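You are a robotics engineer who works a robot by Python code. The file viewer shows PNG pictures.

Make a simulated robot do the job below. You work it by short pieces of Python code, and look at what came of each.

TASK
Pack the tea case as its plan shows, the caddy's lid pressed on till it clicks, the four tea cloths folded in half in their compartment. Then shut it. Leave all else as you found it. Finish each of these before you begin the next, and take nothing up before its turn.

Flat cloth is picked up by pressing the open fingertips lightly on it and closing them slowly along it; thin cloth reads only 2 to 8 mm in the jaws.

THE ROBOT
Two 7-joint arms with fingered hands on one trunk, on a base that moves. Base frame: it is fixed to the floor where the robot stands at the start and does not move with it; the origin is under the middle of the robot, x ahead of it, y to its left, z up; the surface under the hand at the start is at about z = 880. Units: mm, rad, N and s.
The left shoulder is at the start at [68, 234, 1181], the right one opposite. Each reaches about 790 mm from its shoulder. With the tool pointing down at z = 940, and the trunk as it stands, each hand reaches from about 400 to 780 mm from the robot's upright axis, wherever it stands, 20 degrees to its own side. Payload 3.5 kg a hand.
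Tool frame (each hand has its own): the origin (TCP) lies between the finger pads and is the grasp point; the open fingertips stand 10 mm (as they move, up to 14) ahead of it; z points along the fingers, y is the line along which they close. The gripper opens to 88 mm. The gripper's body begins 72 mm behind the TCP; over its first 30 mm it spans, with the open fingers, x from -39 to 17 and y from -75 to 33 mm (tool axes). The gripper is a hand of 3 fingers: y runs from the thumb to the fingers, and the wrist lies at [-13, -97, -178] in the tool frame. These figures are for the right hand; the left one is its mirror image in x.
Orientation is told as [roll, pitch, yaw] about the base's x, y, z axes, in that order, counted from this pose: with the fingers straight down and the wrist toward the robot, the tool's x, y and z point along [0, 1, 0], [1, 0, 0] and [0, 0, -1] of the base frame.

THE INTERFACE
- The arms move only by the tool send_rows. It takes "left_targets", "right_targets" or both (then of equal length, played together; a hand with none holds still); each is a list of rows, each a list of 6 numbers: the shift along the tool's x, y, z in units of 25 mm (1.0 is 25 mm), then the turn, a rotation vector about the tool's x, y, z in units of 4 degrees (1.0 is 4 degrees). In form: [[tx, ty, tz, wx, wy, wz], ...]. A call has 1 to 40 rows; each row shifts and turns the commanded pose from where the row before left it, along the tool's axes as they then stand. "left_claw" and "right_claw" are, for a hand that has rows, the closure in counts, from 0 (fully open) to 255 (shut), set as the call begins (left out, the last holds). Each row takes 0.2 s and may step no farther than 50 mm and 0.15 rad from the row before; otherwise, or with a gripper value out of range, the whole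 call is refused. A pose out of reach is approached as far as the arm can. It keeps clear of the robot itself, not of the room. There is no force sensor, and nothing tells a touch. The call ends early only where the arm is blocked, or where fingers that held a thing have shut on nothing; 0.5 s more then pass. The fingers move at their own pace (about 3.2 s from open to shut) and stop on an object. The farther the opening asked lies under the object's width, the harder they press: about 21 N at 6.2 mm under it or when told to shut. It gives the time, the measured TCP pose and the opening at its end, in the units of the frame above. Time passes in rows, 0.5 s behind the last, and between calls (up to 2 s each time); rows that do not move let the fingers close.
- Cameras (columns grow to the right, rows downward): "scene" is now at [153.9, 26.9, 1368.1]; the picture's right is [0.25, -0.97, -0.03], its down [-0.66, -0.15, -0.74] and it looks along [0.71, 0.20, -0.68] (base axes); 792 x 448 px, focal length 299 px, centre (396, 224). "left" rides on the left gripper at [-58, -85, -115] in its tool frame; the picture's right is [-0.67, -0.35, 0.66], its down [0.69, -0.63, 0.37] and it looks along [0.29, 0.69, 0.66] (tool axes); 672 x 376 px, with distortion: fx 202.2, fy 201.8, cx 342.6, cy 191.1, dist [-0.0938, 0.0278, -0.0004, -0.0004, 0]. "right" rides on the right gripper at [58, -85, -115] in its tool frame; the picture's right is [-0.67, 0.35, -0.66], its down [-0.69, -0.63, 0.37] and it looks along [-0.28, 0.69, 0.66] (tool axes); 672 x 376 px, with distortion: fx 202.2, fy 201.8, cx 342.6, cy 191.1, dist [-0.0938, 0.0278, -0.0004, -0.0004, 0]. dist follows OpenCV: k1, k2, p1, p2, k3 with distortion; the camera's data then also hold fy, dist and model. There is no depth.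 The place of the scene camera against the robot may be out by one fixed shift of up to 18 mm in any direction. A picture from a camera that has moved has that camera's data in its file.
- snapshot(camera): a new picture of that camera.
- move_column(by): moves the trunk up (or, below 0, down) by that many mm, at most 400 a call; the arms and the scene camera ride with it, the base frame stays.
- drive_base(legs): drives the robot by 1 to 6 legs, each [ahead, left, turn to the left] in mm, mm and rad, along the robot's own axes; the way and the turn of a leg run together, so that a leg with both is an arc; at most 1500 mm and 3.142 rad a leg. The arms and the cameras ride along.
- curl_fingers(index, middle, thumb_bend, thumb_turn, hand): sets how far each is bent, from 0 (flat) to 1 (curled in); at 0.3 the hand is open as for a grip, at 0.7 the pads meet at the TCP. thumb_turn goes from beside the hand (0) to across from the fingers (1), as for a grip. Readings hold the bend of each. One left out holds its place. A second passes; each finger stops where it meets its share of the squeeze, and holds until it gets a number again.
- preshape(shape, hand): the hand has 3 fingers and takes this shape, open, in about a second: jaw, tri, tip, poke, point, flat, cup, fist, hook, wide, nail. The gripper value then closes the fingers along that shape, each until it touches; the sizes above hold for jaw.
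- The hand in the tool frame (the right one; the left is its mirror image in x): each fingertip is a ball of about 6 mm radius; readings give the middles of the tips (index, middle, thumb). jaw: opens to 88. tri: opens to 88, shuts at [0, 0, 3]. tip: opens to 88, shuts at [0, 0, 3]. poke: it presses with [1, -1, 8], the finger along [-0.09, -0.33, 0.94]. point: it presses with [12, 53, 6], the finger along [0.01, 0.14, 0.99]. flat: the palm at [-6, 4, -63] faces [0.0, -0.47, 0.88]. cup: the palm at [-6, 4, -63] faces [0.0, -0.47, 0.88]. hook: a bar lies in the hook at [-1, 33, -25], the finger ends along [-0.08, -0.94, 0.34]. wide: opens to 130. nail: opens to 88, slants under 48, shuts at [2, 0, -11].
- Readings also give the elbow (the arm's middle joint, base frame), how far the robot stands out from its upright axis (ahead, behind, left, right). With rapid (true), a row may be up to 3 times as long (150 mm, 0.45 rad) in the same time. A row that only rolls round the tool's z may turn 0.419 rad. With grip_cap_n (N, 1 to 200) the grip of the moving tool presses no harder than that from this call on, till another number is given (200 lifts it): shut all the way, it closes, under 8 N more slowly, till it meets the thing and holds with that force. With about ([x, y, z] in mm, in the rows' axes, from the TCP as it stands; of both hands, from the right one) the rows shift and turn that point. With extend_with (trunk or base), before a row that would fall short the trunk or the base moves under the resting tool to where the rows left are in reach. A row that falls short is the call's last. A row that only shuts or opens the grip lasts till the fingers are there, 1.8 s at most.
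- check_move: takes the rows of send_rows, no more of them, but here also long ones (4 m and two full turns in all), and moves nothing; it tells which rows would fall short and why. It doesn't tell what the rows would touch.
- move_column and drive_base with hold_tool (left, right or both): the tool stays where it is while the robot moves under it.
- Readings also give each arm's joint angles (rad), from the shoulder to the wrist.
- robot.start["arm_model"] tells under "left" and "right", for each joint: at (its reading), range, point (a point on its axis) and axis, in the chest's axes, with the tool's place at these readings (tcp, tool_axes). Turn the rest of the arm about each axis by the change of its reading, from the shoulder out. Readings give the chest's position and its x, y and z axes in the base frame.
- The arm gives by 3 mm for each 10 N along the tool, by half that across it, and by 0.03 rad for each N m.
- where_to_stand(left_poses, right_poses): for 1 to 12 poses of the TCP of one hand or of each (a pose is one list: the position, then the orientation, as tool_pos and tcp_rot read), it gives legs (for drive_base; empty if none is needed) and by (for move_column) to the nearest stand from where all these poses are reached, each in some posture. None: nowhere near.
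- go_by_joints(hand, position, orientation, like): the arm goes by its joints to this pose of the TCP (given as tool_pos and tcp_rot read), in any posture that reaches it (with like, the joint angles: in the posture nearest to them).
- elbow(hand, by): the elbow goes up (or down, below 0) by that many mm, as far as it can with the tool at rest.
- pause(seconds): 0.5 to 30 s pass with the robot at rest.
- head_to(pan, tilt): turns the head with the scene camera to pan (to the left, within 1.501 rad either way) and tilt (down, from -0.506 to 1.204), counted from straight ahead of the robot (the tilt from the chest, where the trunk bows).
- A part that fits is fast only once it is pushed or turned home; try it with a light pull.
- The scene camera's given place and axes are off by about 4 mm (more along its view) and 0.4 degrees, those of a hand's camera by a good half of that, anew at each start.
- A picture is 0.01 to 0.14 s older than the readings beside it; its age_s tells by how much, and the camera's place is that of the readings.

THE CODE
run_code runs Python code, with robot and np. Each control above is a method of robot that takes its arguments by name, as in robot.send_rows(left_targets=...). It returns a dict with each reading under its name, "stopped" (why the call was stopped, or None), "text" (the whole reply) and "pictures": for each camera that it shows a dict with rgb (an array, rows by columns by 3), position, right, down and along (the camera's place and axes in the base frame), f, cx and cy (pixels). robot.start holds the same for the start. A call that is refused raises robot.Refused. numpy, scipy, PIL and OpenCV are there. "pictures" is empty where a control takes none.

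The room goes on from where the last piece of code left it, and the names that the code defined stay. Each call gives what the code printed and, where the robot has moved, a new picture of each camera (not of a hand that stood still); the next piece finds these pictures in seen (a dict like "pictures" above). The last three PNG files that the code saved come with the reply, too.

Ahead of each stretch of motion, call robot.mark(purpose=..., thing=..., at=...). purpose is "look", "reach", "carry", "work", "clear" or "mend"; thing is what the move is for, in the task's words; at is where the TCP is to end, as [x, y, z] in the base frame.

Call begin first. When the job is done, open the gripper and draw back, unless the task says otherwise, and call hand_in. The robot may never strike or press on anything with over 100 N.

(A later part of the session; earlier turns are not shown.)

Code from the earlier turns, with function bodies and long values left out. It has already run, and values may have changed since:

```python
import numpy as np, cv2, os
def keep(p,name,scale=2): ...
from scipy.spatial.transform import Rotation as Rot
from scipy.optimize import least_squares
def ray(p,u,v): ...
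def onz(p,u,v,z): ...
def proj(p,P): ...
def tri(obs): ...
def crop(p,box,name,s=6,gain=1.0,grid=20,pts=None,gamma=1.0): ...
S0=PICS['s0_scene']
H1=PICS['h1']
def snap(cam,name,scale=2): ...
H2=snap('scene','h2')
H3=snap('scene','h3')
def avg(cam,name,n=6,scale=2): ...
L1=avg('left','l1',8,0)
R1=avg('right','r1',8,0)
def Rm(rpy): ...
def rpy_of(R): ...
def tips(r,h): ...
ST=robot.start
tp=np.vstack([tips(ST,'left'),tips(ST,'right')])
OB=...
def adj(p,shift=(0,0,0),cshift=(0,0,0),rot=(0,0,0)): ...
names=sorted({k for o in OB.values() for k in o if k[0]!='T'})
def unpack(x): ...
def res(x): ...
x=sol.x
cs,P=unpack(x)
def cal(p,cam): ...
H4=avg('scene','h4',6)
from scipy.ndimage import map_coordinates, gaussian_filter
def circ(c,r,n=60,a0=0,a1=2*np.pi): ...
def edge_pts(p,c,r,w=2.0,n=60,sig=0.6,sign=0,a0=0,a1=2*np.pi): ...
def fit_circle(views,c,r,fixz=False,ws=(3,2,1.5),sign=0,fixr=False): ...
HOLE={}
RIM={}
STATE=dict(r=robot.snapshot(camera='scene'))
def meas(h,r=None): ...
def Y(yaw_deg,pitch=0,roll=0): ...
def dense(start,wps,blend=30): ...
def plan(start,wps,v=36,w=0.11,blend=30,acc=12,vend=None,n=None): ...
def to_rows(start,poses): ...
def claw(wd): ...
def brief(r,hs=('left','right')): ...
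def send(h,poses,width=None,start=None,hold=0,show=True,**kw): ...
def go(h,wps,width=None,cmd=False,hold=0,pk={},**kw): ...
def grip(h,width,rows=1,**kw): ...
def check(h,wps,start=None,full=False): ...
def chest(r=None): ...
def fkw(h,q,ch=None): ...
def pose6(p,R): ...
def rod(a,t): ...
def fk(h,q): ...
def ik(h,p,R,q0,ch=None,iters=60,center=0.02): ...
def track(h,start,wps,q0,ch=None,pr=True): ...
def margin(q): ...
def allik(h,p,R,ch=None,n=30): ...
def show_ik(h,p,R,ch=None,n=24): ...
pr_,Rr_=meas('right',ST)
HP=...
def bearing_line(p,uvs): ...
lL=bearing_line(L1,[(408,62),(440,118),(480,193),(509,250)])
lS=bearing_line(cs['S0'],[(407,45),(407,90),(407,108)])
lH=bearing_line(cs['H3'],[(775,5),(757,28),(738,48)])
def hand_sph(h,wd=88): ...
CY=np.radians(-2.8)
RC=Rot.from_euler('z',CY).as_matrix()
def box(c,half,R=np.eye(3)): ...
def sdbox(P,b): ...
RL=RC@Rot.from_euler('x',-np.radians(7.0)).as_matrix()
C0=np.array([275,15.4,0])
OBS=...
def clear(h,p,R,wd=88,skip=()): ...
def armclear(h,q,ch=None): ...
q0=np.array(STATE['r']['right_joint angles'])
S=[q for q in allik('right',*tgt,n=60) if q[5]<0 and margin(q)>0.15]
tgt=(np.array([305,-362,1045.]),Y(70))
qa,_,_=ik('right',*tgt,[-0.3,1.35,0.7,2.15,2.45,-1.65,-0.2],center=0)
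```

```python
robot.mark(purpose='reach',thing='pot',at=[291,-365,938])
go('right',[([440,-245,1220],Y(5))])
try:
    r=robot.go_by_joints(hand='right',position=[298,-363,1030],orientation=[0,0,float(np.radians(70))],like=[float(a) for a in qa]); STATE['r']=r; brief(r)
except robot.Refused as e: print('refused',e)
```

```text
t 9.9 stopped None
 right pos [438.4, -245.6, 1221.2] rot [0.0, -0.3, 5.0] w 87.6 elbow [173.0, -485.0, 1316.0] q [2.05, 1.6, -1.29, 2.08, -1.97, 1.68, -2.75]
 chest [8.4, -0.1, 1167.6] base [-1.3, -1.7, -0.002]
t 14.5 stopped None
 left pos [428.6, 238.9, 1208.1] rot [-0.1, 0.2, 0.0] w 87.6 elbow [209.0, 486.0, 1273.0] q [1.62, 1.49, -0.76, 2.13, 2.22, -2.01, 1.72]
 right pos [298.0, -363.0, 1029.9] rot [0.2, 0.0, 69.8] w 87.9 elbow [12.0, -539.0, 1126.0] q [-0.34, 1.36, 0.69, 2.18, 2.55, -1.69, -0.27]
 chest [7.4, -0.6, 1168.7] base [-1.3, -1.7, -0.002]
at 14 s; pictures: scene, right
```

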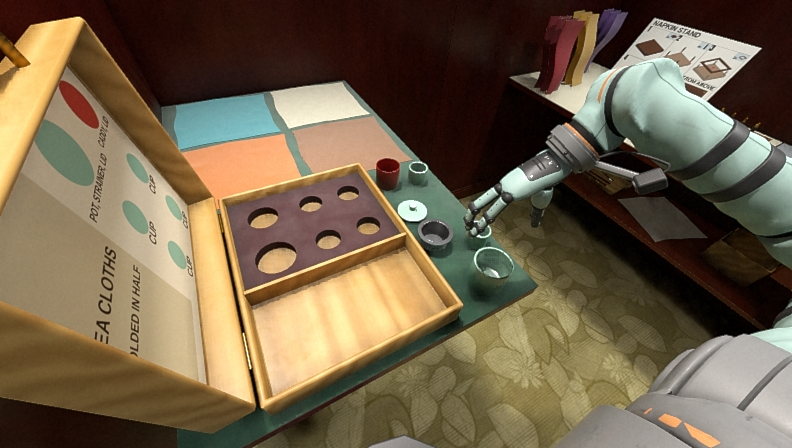

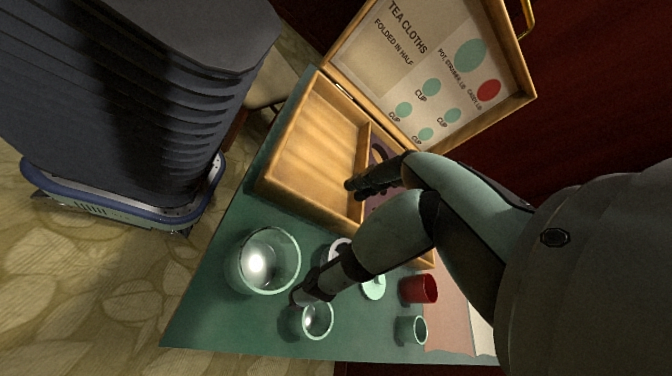

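```python
R2=avg('right','r2',6,0); H5=avg('scene','h5',6,0)
R2c=cal(R2,'right')
pts=np.vstack([proj(R2c,circ(v[:3],v[3],40)) for v in list(RIM.values())+list(HOLE.values())]+[proj(R2c,np.array([P[n] for n in ('nr','nl','tnr','tnl','dl','dr','h0','h1','pink','fr')]))])
crop(R2,(140,170,460,376),'c',s=5,grid=10,pts=pts,gamma=0.7)
crop(R2,(220,0,560,200),'c2',s=4,grid=10,pts=pts,gamma=0.7)
tp2=tips(STATE['r'],'right'); H5c=cal(H5,'scene')
crop(H5,(440,110,680,260),'c3',s=6,grid=10,pts=proj(H5c,tp2),gamma=0.7)
```

```text
at 14 s; pictures: c.png, c2.png, c3.png
```

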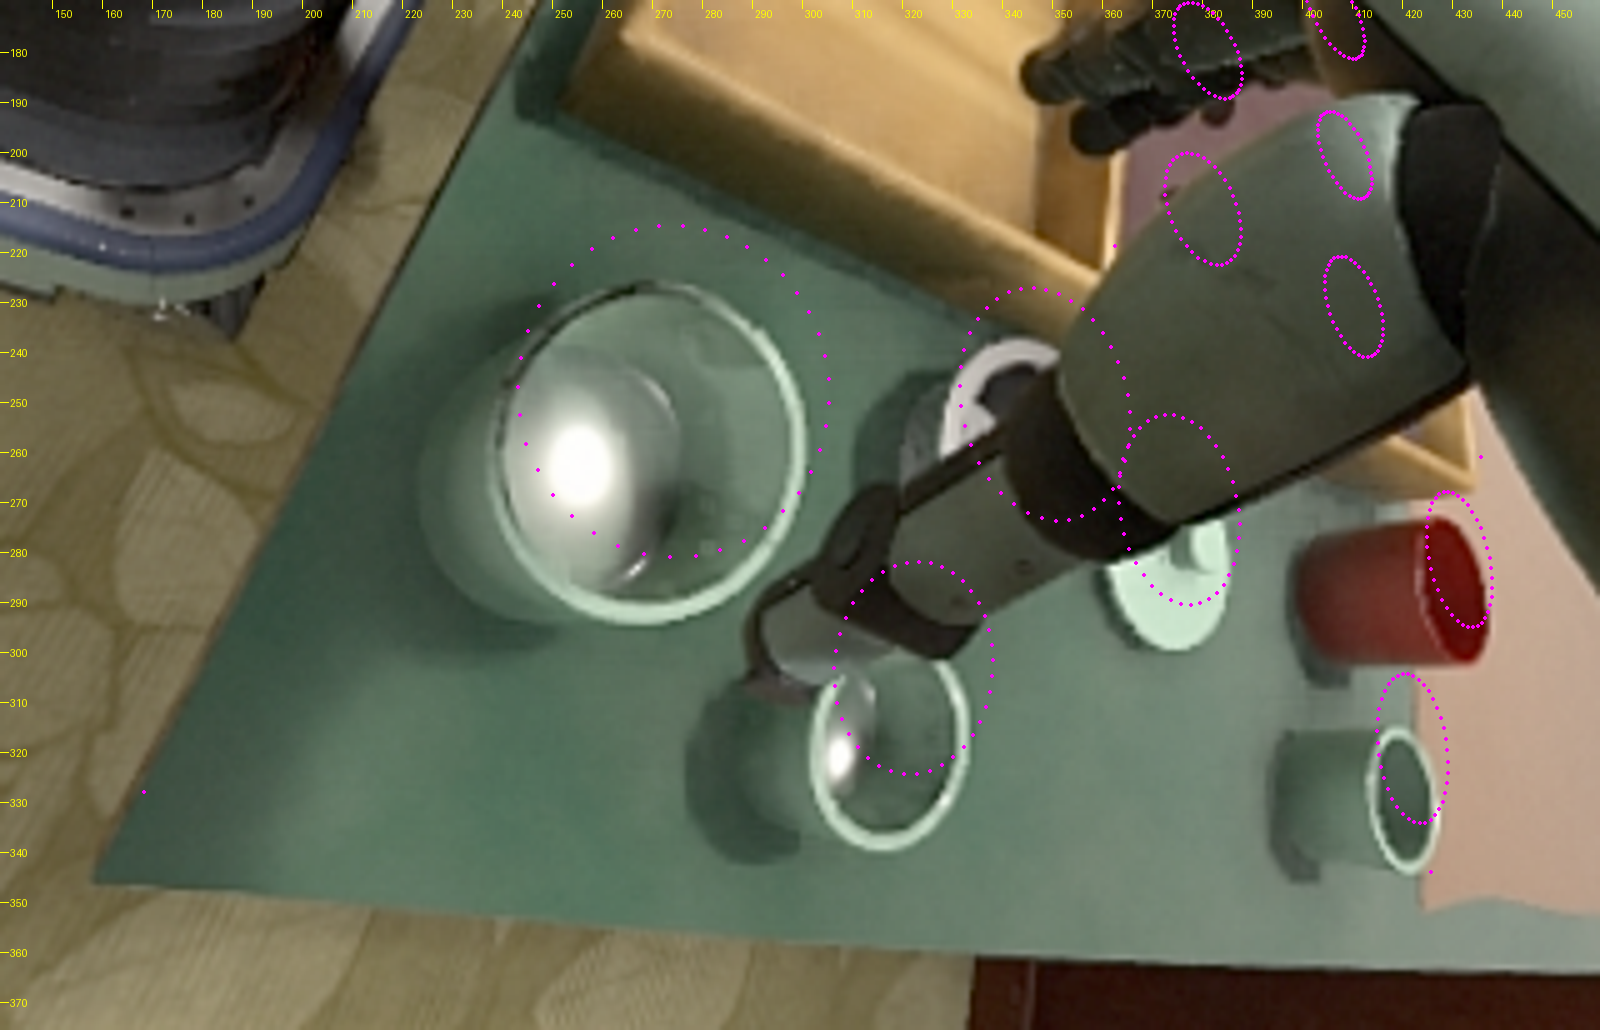

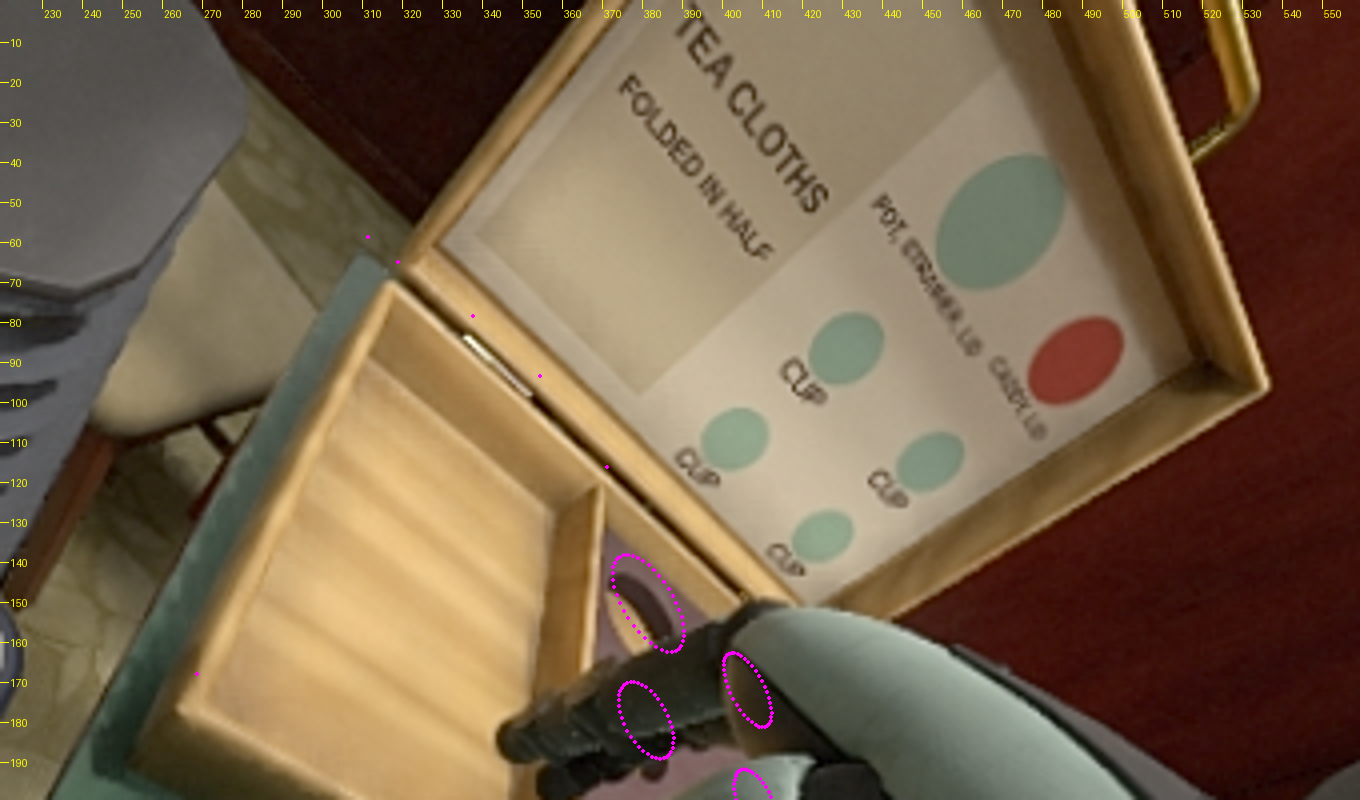

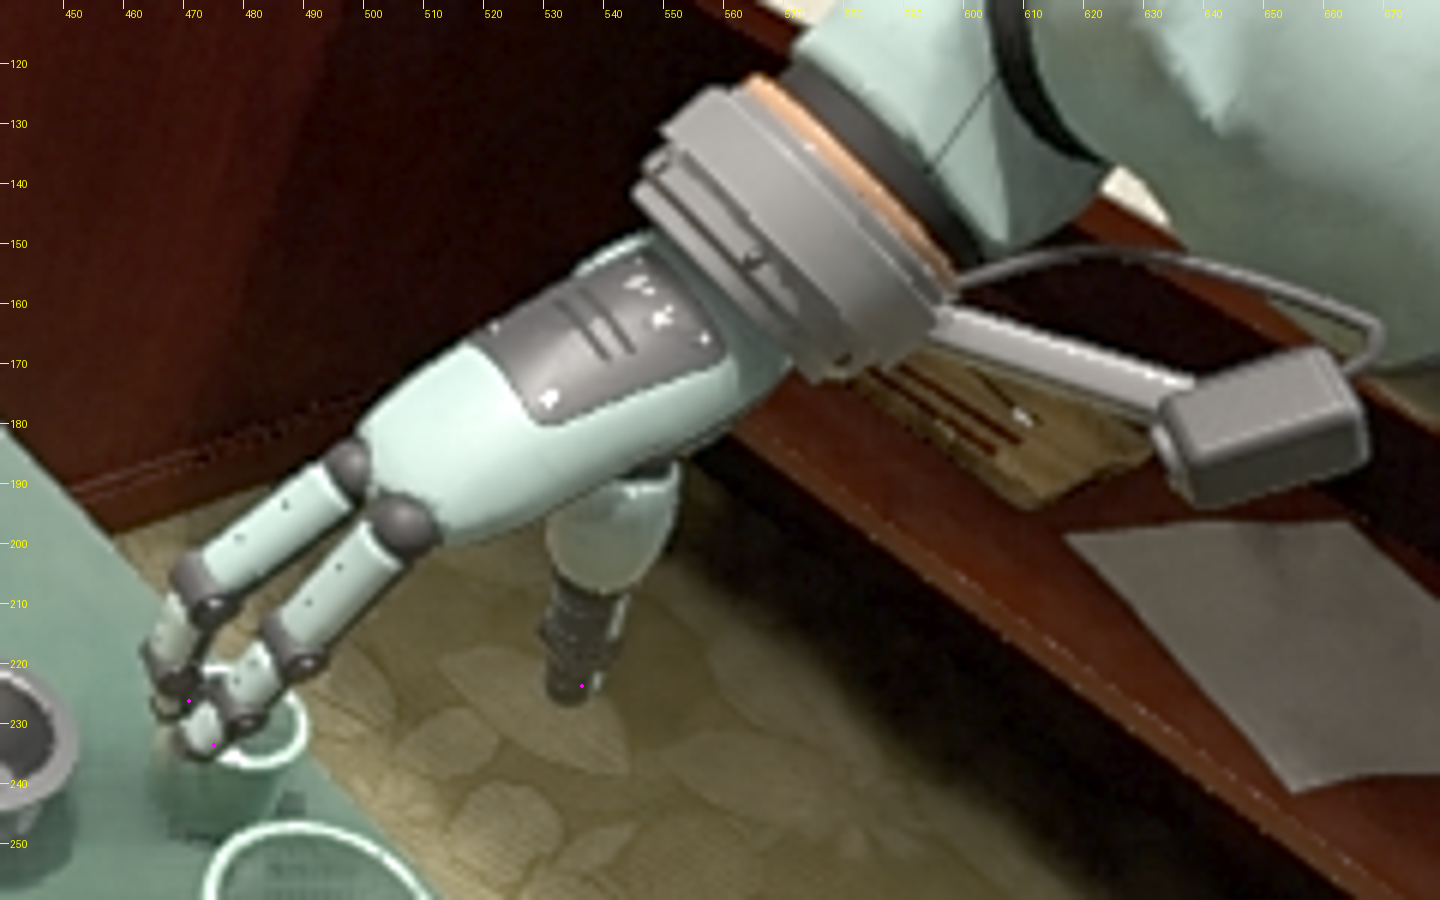

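```python
VW={}
def addview(n,p,cam): VW[n]=(p,cam)
for n,p in dict(S0=S0,H1=H1,H2=H2,H3=H3,H4=H4,H5=H5).items(): addview(n,p,'scene')
addview('R1',R1,'right'); addview('R2',R2,'right'); addview('L1',L1,'left')
OB['R2']=dict(tnr=(158.1,345.9),nr=(263.8,176.5),nl=(317.3,69.5),tnl=(309.5,62.8),h1=(335.5,83.5),h0=(352.3,98.3),dl=(369.5,121.3),dr=(362.5,223.5),fr=(434.3,267.1),pink=(424.3,351.9),ltff=(537,96.3),cupR1=(317.5,320.1),potc=(269.1,260.1),cup2=(419.9,329.6))
OB['H4']=dict(cupR1=(480,228),potc=(494.3,262.3),cup2=(418.7,166.3),tnr=(538.3,285),nr=(463.8,304),pink=(411.7,158.3),dr=(406,232.5))
OB['H5']=dict(T6=(473.5,232.3),T7=(468.3,225.7),T8=(534.5,223.5))
KNOWN={'T%d'%i:v for i,v in enumerate(np.vstack([tp,tp2]))}
CIR={}   # name -> [x,y,z,r]
CE={}    # (view,name) -> edge pixels
PV={}
CALX=np.zeros(21); CALX[:15]=x[:15]
PT={n:P[n].copy() for n in names}; PT['potc']=RIM['pot'][:3].copy(); PT['cup2']=RIM['cup2'][:3].copy()
LEVEL=[(('pot','cad','c1','c2','c3','c4'),0.5),(('fl','fr','nl','nr'),0.7),(('tnl','tnr','tfr','pink'),1.0)]
CLEVEL=[]
def camof(n,cx=None,pv=None):
    cx=CALX if cx is None else cx; p,cam=VW[n]; pv=PV.get(n,np.zeros(6)) if pv is None else pv
    if cam=='scene': return adj(p,cx[0:3],cx[3:6]+pv[:3],cx[6:9]+pv[3:])
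    o=9 if cam=='right' else 15
    return adj(p,(0,0,0),cx[o:o+3]+pv[:3],cx[o+3:o+6]+pv[3:])
def normrays(p,E):
    E=np.array(E,float).reshape(-1,2)
    if p.get('dist') is not None:
        K=np.array([[p['f'],0,p['cx']],[0,p.get('fy',p['f']),p['cy']],[0,0,1]])
        xy=cv2.undistortPointsIter(E[:,None,:],K,np.array(p['dist']),None,None,(3,100,1e-9))[:,0]
    else: xy=(E-[p['cx'],p['cy']])/p['f']
    return np.c_[xy,np.ones(len(xy))]
def circ_res(c,NR,v):
    C=np.array([c['right'],c['down'],c['along']]); D=NR@C; O=c['position']; t=(v[2]-O[2])/D[:,2]
    X=O[:2]+D[:,:2]*t[:,None]-v[:2]; d=np.linalg.norm(X,axis=1); nrm=X/d[:,None]
    g=[np.sum(nrm*(C[k,:2]-D[:,:2]*(C[k,2]/D[:,2])[:,None]),1)*t/c['f'] for k in(0,1)]
    return (d-v[3])/np.hypot(*g)
def bundle(verbose=True):
    global CALX
    pn=[n for n in PT if sum(n in o for o in OB.values())>=2]; cn=[n for n in CIR if any(k[1]==n for k in CE)]
    vn=[n for n in VW if n in OB or any(k[0]==n for k in CE)]
    NR={k:normrays(VW[k[0]][0],E) for k,E in CE.items() if len(E)}
    x0=np.r_[CALX,np.ravel([PV.get(n,np.zeros(6)) for n in vn]),np.ravel([PT[n] for n in pn]),np.ravel([CIR[n] for n in cn])]
    def un(x):
        i=21; pv=dict(zip(vn,x[i:i+6*len(vn)].reshape(-1,6))); i+=6*len(vn)
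        pt=dict(zip(pn,x[i:i+3*len(pn)].reshape(-1,3))); i+=3*len(pn); ci=dict(zip(cn,x[i:].reshape(-1,4))); return x[:21],pv,pt,ci
    def f(x):
        cx,pv,pt,ci=un(x); cs={n:camof(n,cx,pv[n]) for n in vn}; out=[]; al={**pt,**KNOWN}
        for c in OB:
            ns=[n for n in OB[c] if n in al]
            if not ns: continue
            w=np.array([1/2.0 if n[0]=='T' else 1/1.3 if n in('ltb','ltf','hn','hf','ltff','nl','nr','fr','fl','pink','dr','dl') else 1/0.6 for n in ns])
            out.append(((proj(cs[c],np.array([al[n] for n in ns]))-np.array([OB[c][n] for n in ns]))*w[:,None]).ravel())
        for (v,n),nr in NR.items(): out.append(circ_res(cs[v],nr,ci[n])/(0.3*np.sqrt(max(1,len(nr)/8))))
        out+=[cx[0:3]/12,cx[3:6]/4,cx[6:9]/0.006,cx[9:12]/1.8,cx[12:15]/0.004,cx[15:18]/1.8,cx[18:21]/0.004]
        for n in vn: out.append(pv[n]/(np.r_[[0.5]*3,[0.0012]*3] if VW[n][1]!='scene' else np.r_[[0.4]*3,[0.0007]*3]))
        for ns,s in LEVEL:
            hz=np.array([pt[n][2] for n in ns if n in pt]); out.append((hz-hz.mean())/s)
        for ns,s in CLEVEL:
            hz=np.array([ci[n][2] for n in ns if n in ci]); 
            if len(hz): out.append((hz-hz.mean())/s)
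        for n in cn: out.append((ci[n]-CIR[n])/50)
        return np.concatenate(out)
    s=least_squares(f,x0,loss='soft_l1',x_scale='jac',max_nfev=25)
    cx,pv,pt,ci=un(s.x); CALX=cx.copy(); PV.update(pv); PT.update(pt); CIR.update(ci)
    if verbose:
        print('rms',np.sqrt(np.mean(s.fun**2)).round(2),'scene',cx[:6].round(1),cx[6:9].round(4),'right',cx[9:12].round(1),cx[12:15].round(4),'left',cx[15:18].round(1),cx[18:21].round(4))
        for n in cn: print(n,ci[n].round(1),{v:round(float(np.median(np.abs(circ_res(camof(v),nr,ci[n])))),2) for (v,m),nr in NR.items() if m==n})
bundle()
for n in PT: print(n,PT[n].round(1),[(c,(proj(camof(c),PT[n])[0]-OB[c][n]).round(1).tolist()) for c in OB if n in OB[c]])
for n in KNOWN: print(n,[(c,(proj(camof(c),KNOWN[n])[0]-OB[c][n]).round(1).tolist()) for c in OB if n in OB[c]])
```

```text
rms 0.52 scene [ -0.5   1.4 -12.3   2.5  -2.3   8.9] [-0.003  0.003  0.002] right [0.7 0.8 3.7] [-0.003  0.003  0.003] left [ 0.  0. -0.] [ 0. -0. -0.]
c1 [ 599.9 -162.5  910.4] [('S0', [-0.0, 0.2]), ('H1', [-0.2, 0.2]), ('H2', [-0.2, -0.3]), ('R1', [0.2, 0.4])]
c2 [ 596.1 -244.8  910.4] [('S0', [0.1, -0.1]), ('H1', [0.1, 0.1]), ('H2', [-0.1, 0.0]), ('R1', [-0.0, 0.0])]
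c3 [ 495.4 -157.2  910.4] [('S0', [0.1, 0.1]), ('H1', [0.0, 0.2]), ('H2', [-0.4, -0.3]), ('R1', [-0.1, 0.3])]
c4 [ 490.8 -238.7  910.5] [('S0', [0.0, 0.0]), ('H1', [-0.1, 0.2]), ('H2', [-0.0, -0.2])]
cad [605.  -68.7 910.5] [('S0', [0.3, -0.1]), ('H1', [-0.0, 0.0]), ('H3', [-0.2, -0.2]), ('R1', [0.2, 0.4])]
cupR1 [ 373.4 -422.4  919.3] [('H1', [0.0, -0.1]), ('H2', [0.2, -0.0]), ('R1', [0.3, -0.9]), ('R2', [-0.1, -0.2]), ('H4', [0.3, 0.1])]
dl [443.7  -1.9 925.7] [('S0', [0.2, 0.1]), ('H1', [-0.1, 0.4]), ('H3', [0.1, -0.1]), ('R1', [0.2, -0.2]), ('R2', [-0.0, -0.1])]
dr [ 427.2 -282.1  928.4] [('S0', [0.1, 0.6]), ('H1', [-0.5, -1.1]), ('H2', [-1.2, -0.6]), ('R1', [-0.4, 0.9]), ('R2', [-1.4, 0.3]), ('H4', [-0.5, -0.2])]
fl [673.1  -7.3 929.1] [('S0', [0.3, -0.1]), ('H1', [-0.8, 0.5]), ('H3', [0.5, 0.5]), ('R1', [-0.2, -0.6])]
fr [ 658.7 -303.2  929.1] [('S0', [-0.4, 0.4]), ('H1', [-0.0, 0.3]), ('H2', [0.0, -0.7]), ('R2', [0.1, 0.0])]
h0 [377.3  12.1 934.3] [('S0', [0.2, -0.1]), ('H1', [-0.2, 0.6]), ('H3', [0.1, 0.5]), ('R1', [-0.0, -0.5]), ('R2', [0.3, 0.0])]
h1 [326.7  14.9 932.8] [('S0', [-0.1, 0.8]), ('H1', [-0.0, -0.5]), ('H3', [-0.0, -0.2]), ('R1', [0.0, 0.0]), ('R2', [-0.0, -0.0])]
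hf [ 541.6   68.2 1228.6] [('S0', [-0.1, -0.4]), ('R1', [-0.2, 0.3])]
hn [ 418.7   74.2 1229. ] [('S0', [0.2, 0.3]), ('R1', [0.1, -0.2])]
knob [ 510.3 -358.4  895.9] [('S0', [-0.0, -0.1]), ('H1', [0.1, -0.3]), ('H2', [0.1, 0.4])]
lbb [280.4  67.9 930.1] [('S0', [0.1, 0.0]), ('H1', [-0.0, -0.0]), ('H3', [-0.1, -0.0])]
lbf [280.3  19.3 934.4] [('S0', [0.1, -0.1]), ('H1', [0.0, 0.1])]
lic [669.   42.1 938.7] [('S0', [0.3, -0.3]), ('H1', [0.1, 0.3]), ('R1', [-0.2, -0.3])]
ltb [ 284.5  104.1 1222.8] [('S0', [-0.2, -0.3]), ('H3', [0.1, 0.3])]
ltf [ 285.2   54.1 1224.9] [('S0', [-0.2, -0.1]), ('H1', [-0.4, -2.7]), ('H3', [-0.3, 5.6])]
ltff [ 675.1   34.  1231.6] [('S0', [-0.5, -0.5]), ('R1', [-0.1, 0.8]), ('R2', [0.1, -0.1])]
nl [278.1  15.7 929.1] [('H1', [0.0, 0.3]), ('H3', [0.6, -0.2]), ('R1', [-0.1, -0.3]), ('R2', [-0.5, -0.2])]
nr [ 261.1 -282.6  929.1] [('H1', [0.1, 0.7]), ('H2', [-0.5, -0.1]), ('R2', [0.1, 0.3]), ('H4', [0.2, 0.1])]
pink [ 673.5 -464.5  878.2] [('S0', [-0.3, -0.2]), ('H1', [-0.1, -0.9]), ('H2', [0.6, 1.0]), ('R2', [-0.1, 0.3]), ('H4', [-0.1, 0.2])]
pot [499.8 -63.1 910.5] [('S0', [0.2, 0.1]), ('H1', [0.2, 0.0]), ('H3', [-0.4, -0.2]), ('R1', [0.5, 0.1])]
strn [ 407.5 -339.1  920.9] [('S0', [-0.2, -1.2]), ('H1', [0.2, 0.3]), ('H2', [0.3, -0.3]), ('R1', [-0.5, 0.8])]
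tfr [1203.5 -514.2  878.2] [('H1', [-1.1, -0.0]), ('H2', [0.3, -0.1])]
tnl [269.1 121.8 878.1] [('S0', [-0.7, 0.2]), ('H1', [0.4, -0.0]), ('H3', [0.4, -0.5]), ('R2', [-0.0, -0.1])]
tnr [ 236.7 -457.7  878.1] [('H1', [0.2, -0.4]), ('H2', [-0.2, 0.9]), ('R2', [0.0, 0.0]), ('H4', [0.2, 0.0])]
potc [ 292.8 -374.8  936.6] [('R2', [0.1, 0.0]), ('H4', [0.1, 0.2])]
cup2 [ 590.3 -424.2  921.5] [('R2', [-0.0, -0.0]), ('H4', [0.0, -0.0])]
T0 [('S0', [0.5, 2.0])]
T1 [('S0', [0.6, 1.4])]
T2 [('S0', [1.4, -0.3]), ('H3', [0.5, -1.6])]
T3 [('S0', [0.9, 1.1]), ('H1', [-0.1, -0.5])]
T4 [('S0', [1.1, 1.2])]
T5 [('S0', [-1.6, -0.7]), ('H1', [-1.5, -0.1])]
T6 [('H5', [0.2, 1.3])]
T7 [('H5', [1.4, 0.6])]
T8 [('H5', [0.5, 0.2])]
at 14 s; pictures: none, as the robot has not moved
```

```python
def ridge_pts(p,c,r,w=2.0,n=48,sig=0.6):
    img=gaussian_filter(p['rgb'].astype(float).sum(2)/3,sig)
    q=proj(p,circ(c,r,n)); tg=proj(p,circ(c,r,n,1e-3,2*np.pi+1e-3))-q; nr=np.stack([tg[:,1],-tg[:,0]],1); nr/=np.linalg.norm(nr,axis=1)[:,None]
    s=np.arange(-w-2,w+2.01,0.1); out=[]
    for a,b in zip(q,nr):
        if not(5<a[0]<img.shape[1]-5 and 5<a[1]<img.shape[0]-5): continue
        pts=a+s[:,None]*b; v=map_coordinates(img,[pts[:,1],pts[:,0]],order=3,prefilter=False)
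        m=v[20:-20]-np.maximum(v[:-40],v[40:]); i=np.argmax(m)
        if 0<i<len(m)-1 and m[i]>12: out.append(pts[i+20])
    return np.array(out).reshape(-1,2)
from matplotlib.path import Path as _MP
```

```text
Traceback (most recent call last):
  File "code25", line 12, in <module>
    from matplotlib.path import Path as _MP
ModuleNotFoundError: No module named 'matplotlib'
at 14 s; pictures: none, as the robot has not moved
```

```python
HM=np.zeros((376,672),np.uint8)
cv2.fillPoly(HM,[np.array([(286,300),(290,286),(308,266),(340,250),(352,228),(368,208),(352,202),(341,186),(358,168),(400,148),(430,148),(480,172),(535,205),(590,172),(672,155),(672,376),(490,376),(488,330),(455,295),(432,250),(375,278),(335,303),(300,314)],np.int32)],1)
HM=cv2.dilate(HM,np.ones((5,5),np.uint8))
def unmasked(v,E):
    cam=VW[v][1]
    if cam=='scene' or not len(E): return E
    u=E[:,0] if cam=='right' else 685.2-E[:,0]
    return E[HM[np.clip(E[:,1].round().astype(int),0,375),np.clip(u.round().astype(int),0,671)]==0]
KIND={}
def grab(n,views,w=2.0,minn=8):
    for v in views:
        c=camof(v); a=CIR[n]; k=KIND.get(n,0)
        E=ridge_pts(c,a[:3],a[3],w) if k=='r' else edge_pts(c,a[:3],a[3],w,n=48,sign=k)
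        E=unmasked(v,np.array(E).reshape(-1,2))
        if len(E)>=minn: CE[(v,n)]=E
        else: CE.pop((v,n),None)
for n,r0 in dict(pot=34,cad=28,c1=23,c2=23,c3=23,c4=23).items(): CIR['h_'+n]=np.r_[PT[n],r0]
CIR['pot']=np.r_[PT['potc'],31.5];KIND['pot']='r'
CIR['cup1']=np.r_[PT['cupR1'],20.5];KIND['cup1']='r'
CIR['cup2']=np.r_[PT['cup2'],20.5];KIND['cup2']='r'
CIR['caddy']=np.r_[tri([(camof('H4'),388,164.2),(camof('R2'),430,287.5)])[0],26]
CIR['strainer']=np.r_[tri([(camof('H4'),435.7,231),(camof('R1'),330,328.3),(camof('R2'),346,259)])[0],33.5]
CIR['plid']=np.r_[onz(camof('H4'),412.5,209.8,889),32.5];KIND['plid']=-1
CLEVEL=[(tuple('h_'+n for n in('pot','cad','c1','c2','c3','c4')),0.3),(('cup1','cup2'),0.3)]
for n in('pot','cad','c1','c2','c3','c4','cupR1','potc','cup2','strn'):
    for o in OB.values(): o.pop(n,None)
    PT.pop(n)
LEVEL=LEVEL[1:]
for w in(2.0,1.3):
    for n in CIR: grab(n,['S0','H1','H2','H4','R1','R2']+(['H3'] if n in('h_pot','h_cad') else []),w)
    bundle(w<2)
def overlay(v,box,name,s=5,ns=None,gamma=0.7,extra=None):
    c=camof(v); pts=[proj(c,circ(CIR[n][:3],CIR[n][3],40)) for n in (ns or CIR)]
    if extra is not None: pts.append(proj(c,extra))
    crop(c,box,name,s=s,grid=10,pts=np.vstack(pts),gamma=gamma)
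overlay('R2',(200,200,460,376),'c',6,extra=np.vstack([circ([*CIR[n][:2],878],r,40) for n,r in(('pot',30),('cup1',17),('caddy',26),('cup2',17))]))
```

```text
rms 0.35 scene [ -0.8   0.9 -11.8   2.   -2.4   9.3] [-0.004  0.003  0.001] right [0.5 0.6 4.6] [-0.004  0.003  0.003] left [-0. -0.  0.] [0. 0. 0.]
h_pot [503.  -63.7 907.9  34.2] {'S0': 0.06, 'H1': 0.08, 'H2': 0.11, 'H4': 0.09, 'R1': 0.07, 'R2': 0.04, 'H3': 0.08}
h_cad [608.2 -69.4 907.8  28.2] {'S0': 0.07, 'H1': 0.06, 'H4': 0.09, 'R1': 0.08, 'H3': 0.08}
h_c1 [ 603.1 -164.4  907.7   23.3] {'S0': 0.07, 'H1': 0.07, 'H2': 0.08, 'H4': 0.06, 'R1': 0.08}
h_c2 [ 598.6 -246.5  907.8   23.2] {'S0': 0.08, 'H1': 0.09, 'H2': 0.07, 'H4': 0.09, 'R1': 0.09}
h_c3 [ 497.9 -158.7  907.8   23.3] {'S0': 0.07, 'H1': 0.06, 'H2': 0.06, 'H4': 0.06, 'R1': 0.1}
h_c4 [ 493.4 -240.7  907.8   23.3] {'S0': 0.1, 'H1': 0.08, 'H2': 0.08, 'H4': 0.1, 'R1': 0.11}
pot [ 292.7 -373.   940.9   31.4] {'H1': 0.2, 'H2': 0.2, 'H4': 0.19, 'R2': 0.08}
cup1 [ 371.7 -419.6  922.7   20.5] {'H1': 0.12, 'H2': 0.22, 'H4': 0.13, 'R1': 0.27, 'R2': 0.07}
cup2 [ 589.7 -423.1  922.3   20.8] {'S0': 0.17, 'H1': 0.13, 'H2': 0.12, 'H4': 0.11, 'R1': 0.31, 'R2': 0.21}
caddy [ 610.5 -352.4  939.1   25.3] {'S0': 0.26, 'H1': 0.24, 'H2': 0.26, 'H4': 0.26, 'R2': 0.28}
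strainer [ 411.9 -343.   916.7   34. ] {'S0': 0.09, 'H1': 0.08, 'H2': 0.14, 'H4': 0.14, 'R1': 0.11, 'R2': 0.06}
plid [ 501.4 -351.9  890.7   32.4] {'S0': 0.13, 'H1': 0.14, 'H2': 0.08, 'H4': 0.12, 'R1': 0.09, 'R2': 0.1}
at 14 s; pictures: c.png
```

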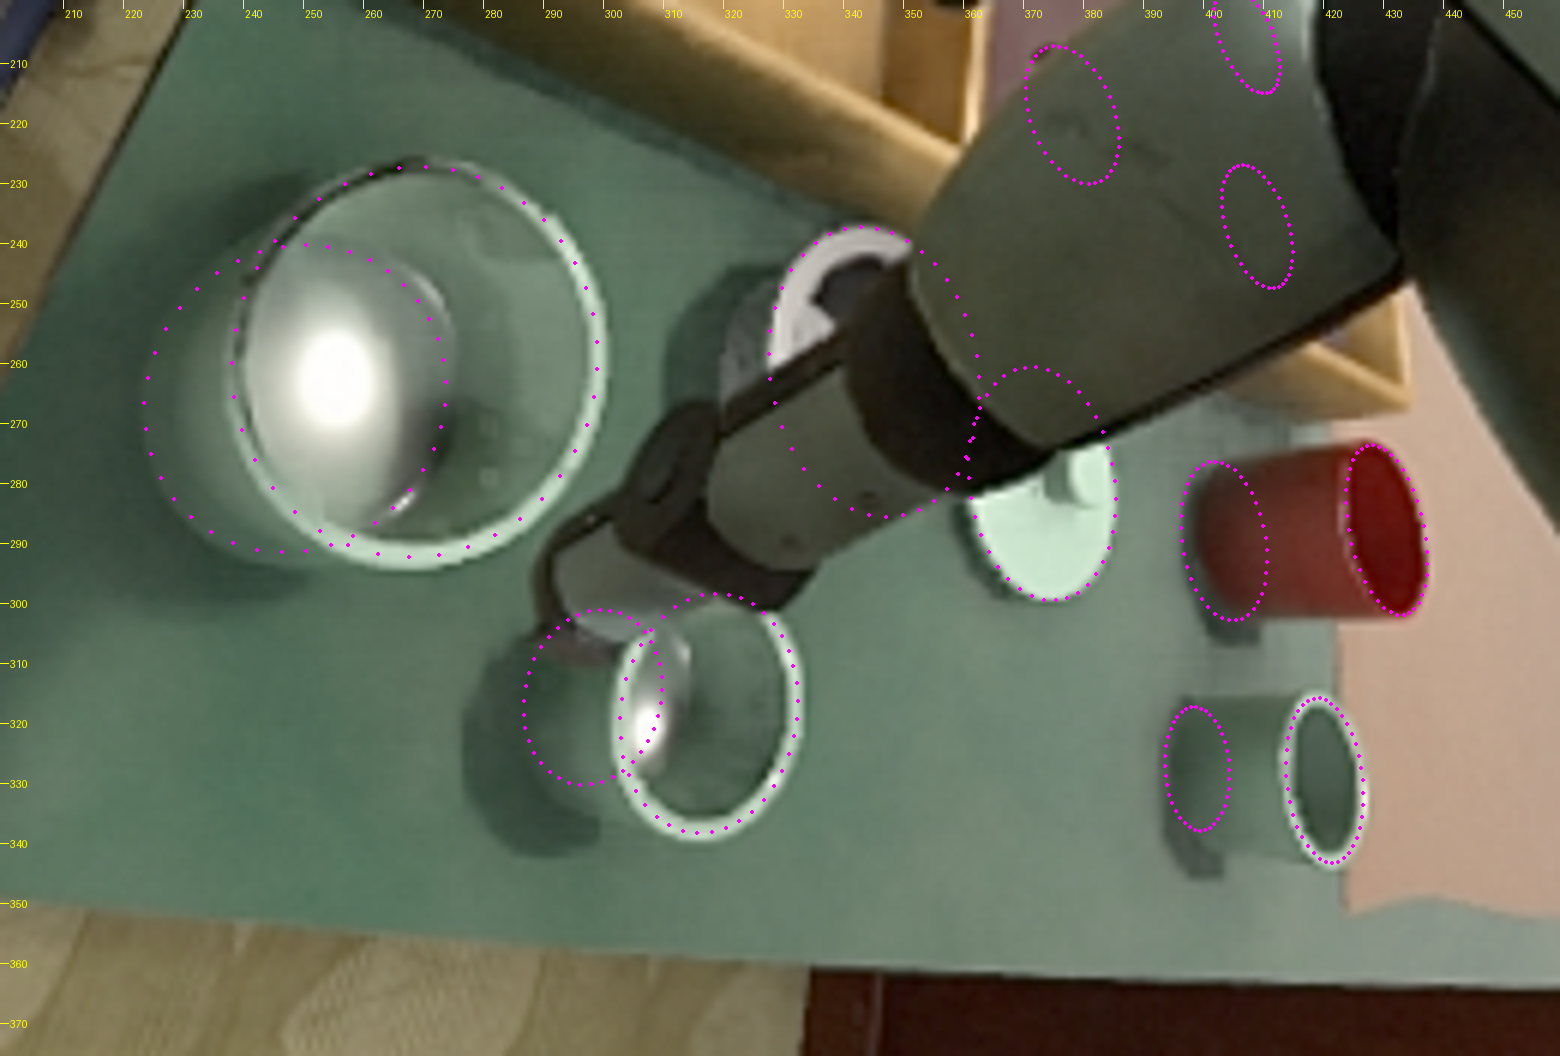

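```python
def tcp_for(c,R,off=(-1,0,0)): return np.array(c,float)-R@np.array(off,float)
Rg=Y(70); pg=tcp_for([*CIR['pot'][:2],929],Rg)
r=go('right',[(pg+[0,0,40],Rg),(pg,Rg)],width=79,pk=dict(v=28,vend=5))
R3=avg('right','r3',4,0); addview('R3',R3,'right'); H6=avg('scene','h6',4,0); addview('H6',H6,'scene')
print(r['right_fingertips'])
overlay('R3',(180,120,480,376),'c',5)
overlay('H6',(420,180,620,330),'c2',6,extra=tips(r,'right'))
```

```text
t 16.3 stopped None
 right pos [292.1, -372.6, 929.1] rot [-0.1, 0.0, 70.4] w 78.8 elbow [-9.0, -519.0, 1061.0] q [-0.32, 1.15, 0.46, 2.16, 2.28, -1.65, -0.45]
 chest [7.4, -0.6, 1168.3] base [-1.3, -1.7, -0.002]
[[4.2, 44.6, 4.9], [-8.9, 45.1, 2.6], [-0.1, -45.6, 3.0]]
at 16 s; pictures: scene, right, c.png, c2.png
```

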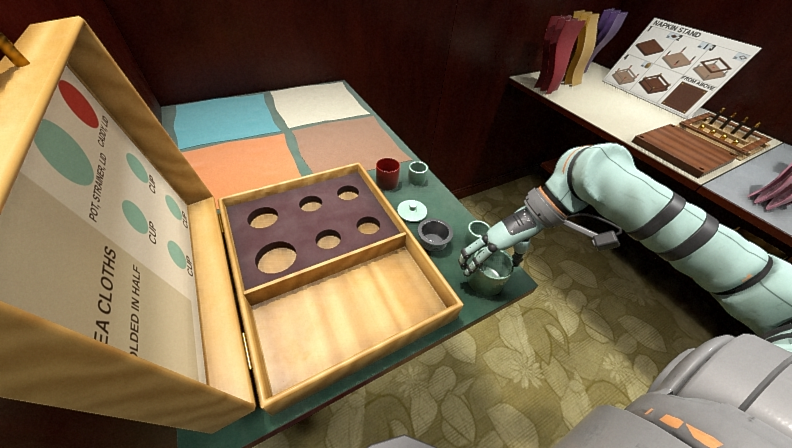

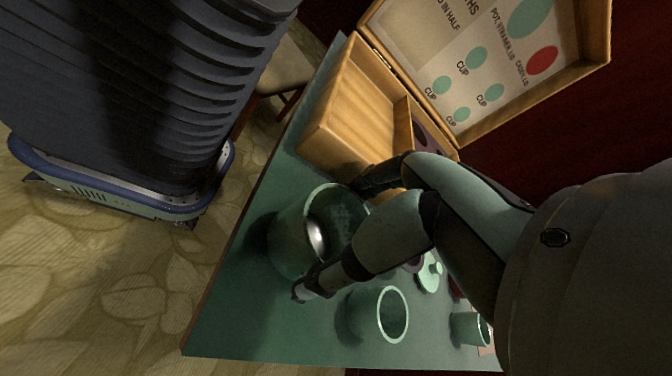

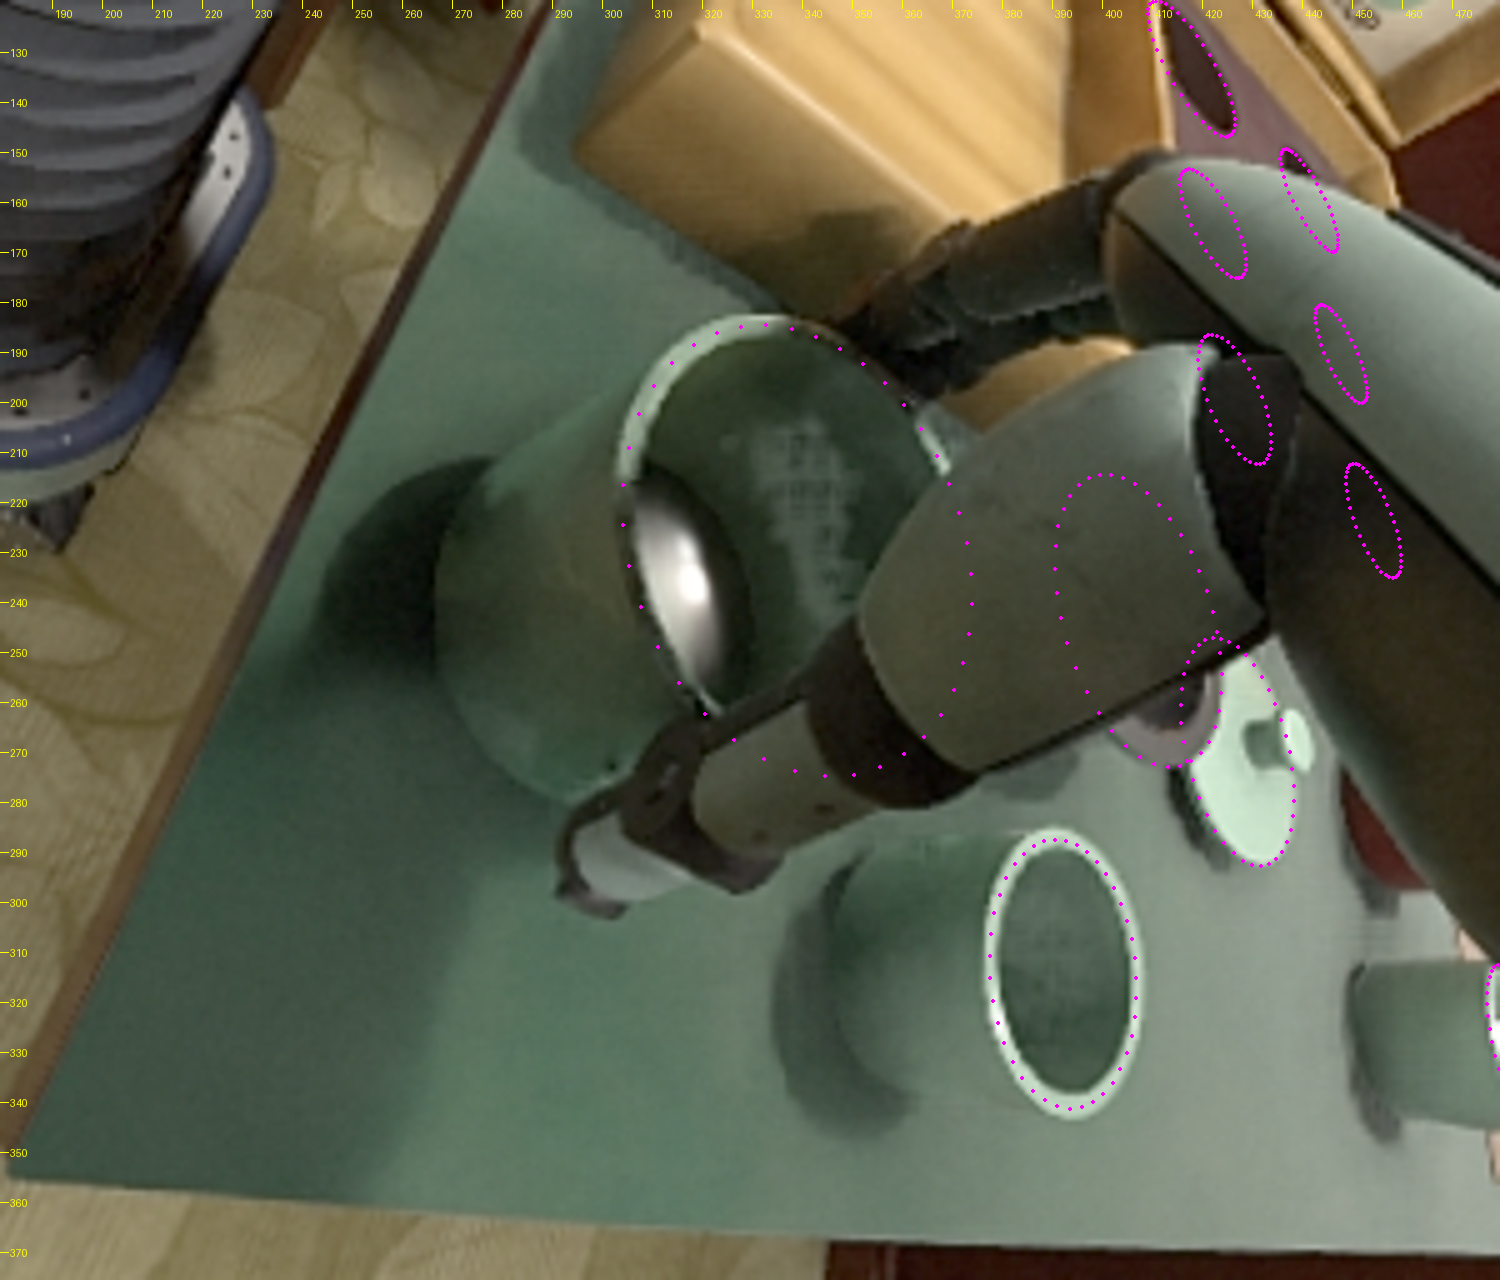

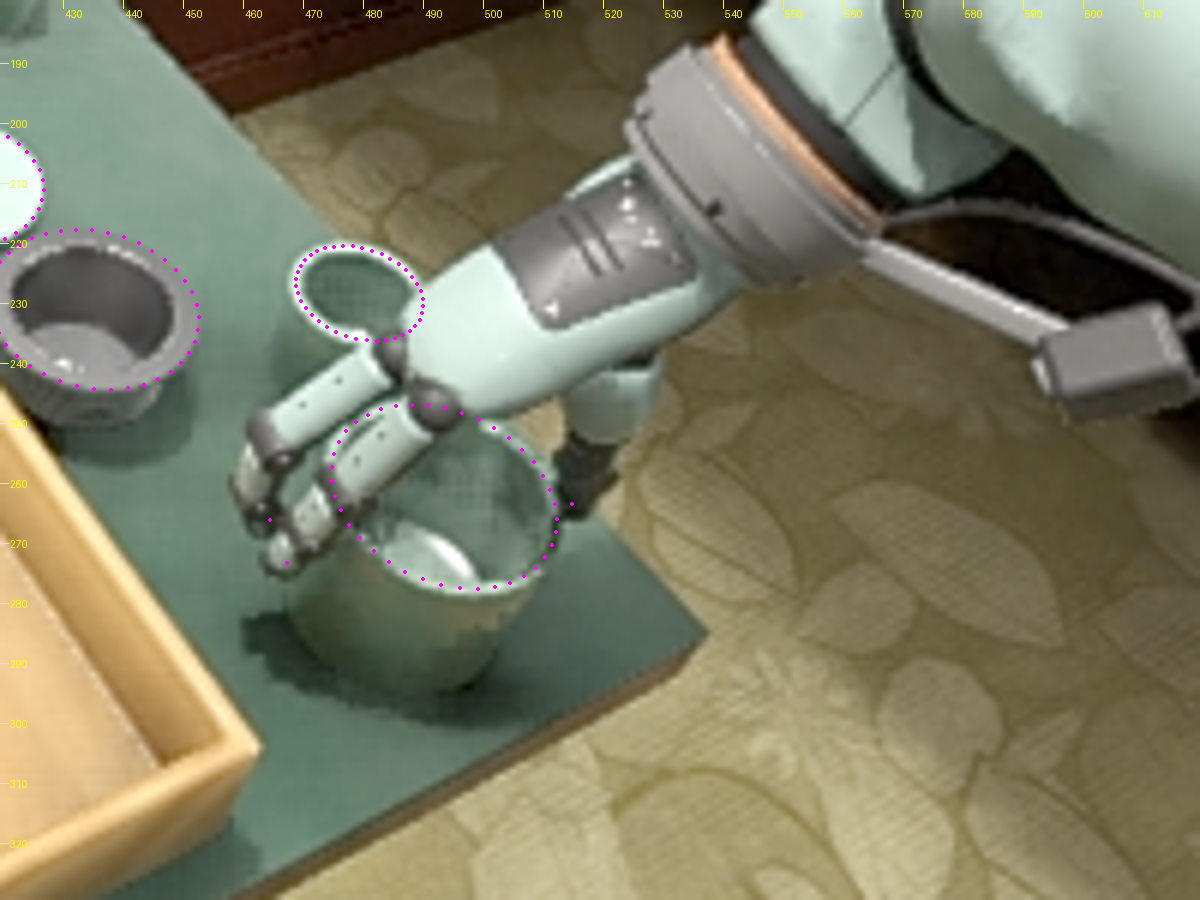

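```python
r=grip('right',0,grip_cap_n=12)
R4=avg('right','r4',4,0); addview('R4',R4,'right')
hp=CIR['h_pot']; Rp=Y(50)
wps=[([292,-373,1005],Rg),([470,-110,1005],Rp),(tcp_for([hp[0],hp[1],985],Rp),Rp)]
check('right',wps)
overlay('R4',(240,150,420,330),'c',7)
```

```text
grip 58.0 None [[5.5, 34.9, 4.0], [-9.0, 34.9, 3.2], [0.2, -36.1, 1.8]] [292.1, -372.6, 929.2]
every row is in reach
right fingertips at the last pose, as now bent (base frame): [[522.0, -34.0, 982.0], [533.0, -43.0, 983.0], [480.0, -92.0, 984.0]]
at 18 s; pictures: scene, right, c.png
```

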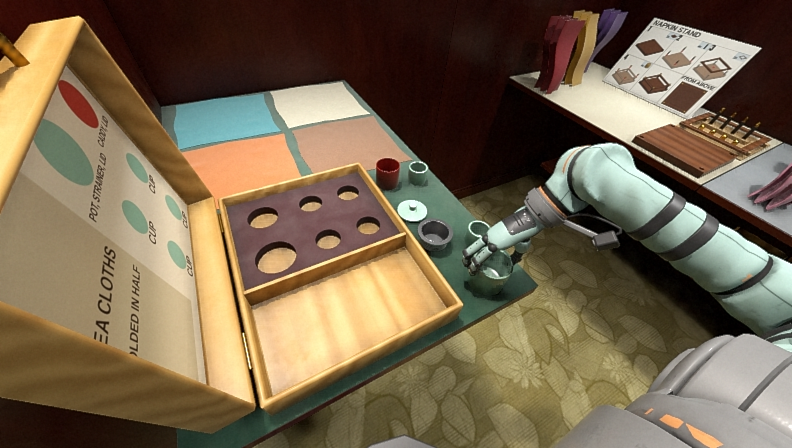

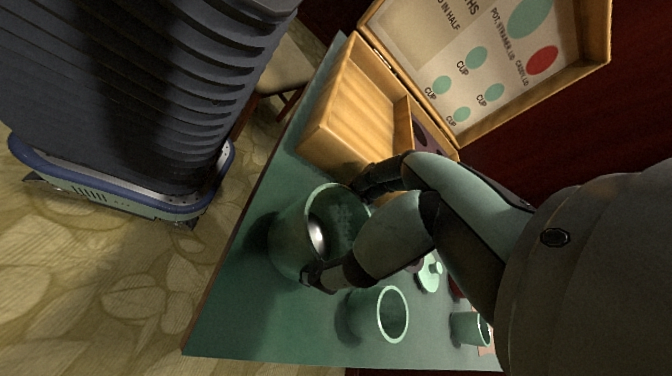

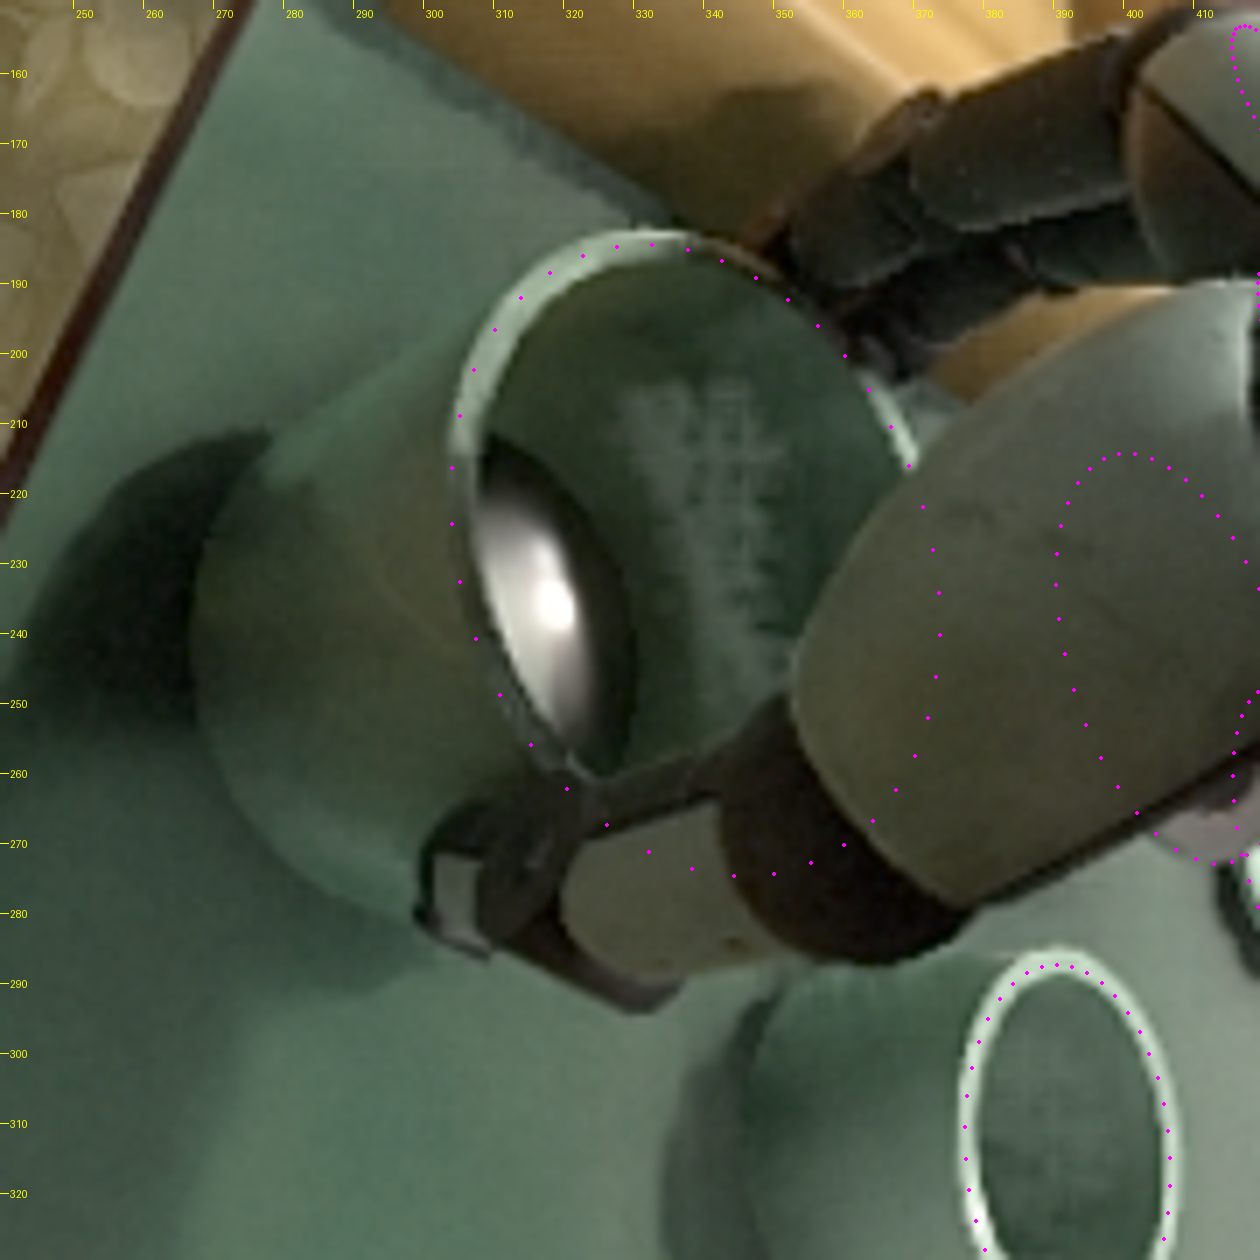

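```python
robot.mark(purpose='carry',thing='pot',at=[503,-64,935])
wps=[([292,-373,1010],Rg,40),([490,-80,1010],Rp,25),(tcp_for([hp[0],hp[1],980],Rp),Rp)]
r=go('right',wps)
R5=avg('right','r5',4,0); addview('R5',R5,'right'); H7=avg('scene','h7',4,0); addview('H7',H7,'scene')
p_,R_=meas('right'); c_=p_+R_@[-1,0,-12]
ex=np.vstack([circ(c_,31.4,40),circ(c_-[0,0,63],31.4,40)])
overlay('R5',(200,120,460,340),'c',6,extra=ex)
overlay('H7',(200,130,380,300),'c2',7,extra=ex)
```

```text
t 22.3 stopped None
 right pos [503.5, -63.7, 980.8] rot [-0.1, 0.1, 49.9] w 57.8 elbow [311.0, -388.0, 1085.0] q [1.12, 0.8, -0.79, 1.88, 1.56, -1.48, 0.72]
 chest [9.1, 0.5, 1168.2] base [-1.3, -1.7, -0.002]
at 22 s; pictures: scene, right, c.png, c2.png
```

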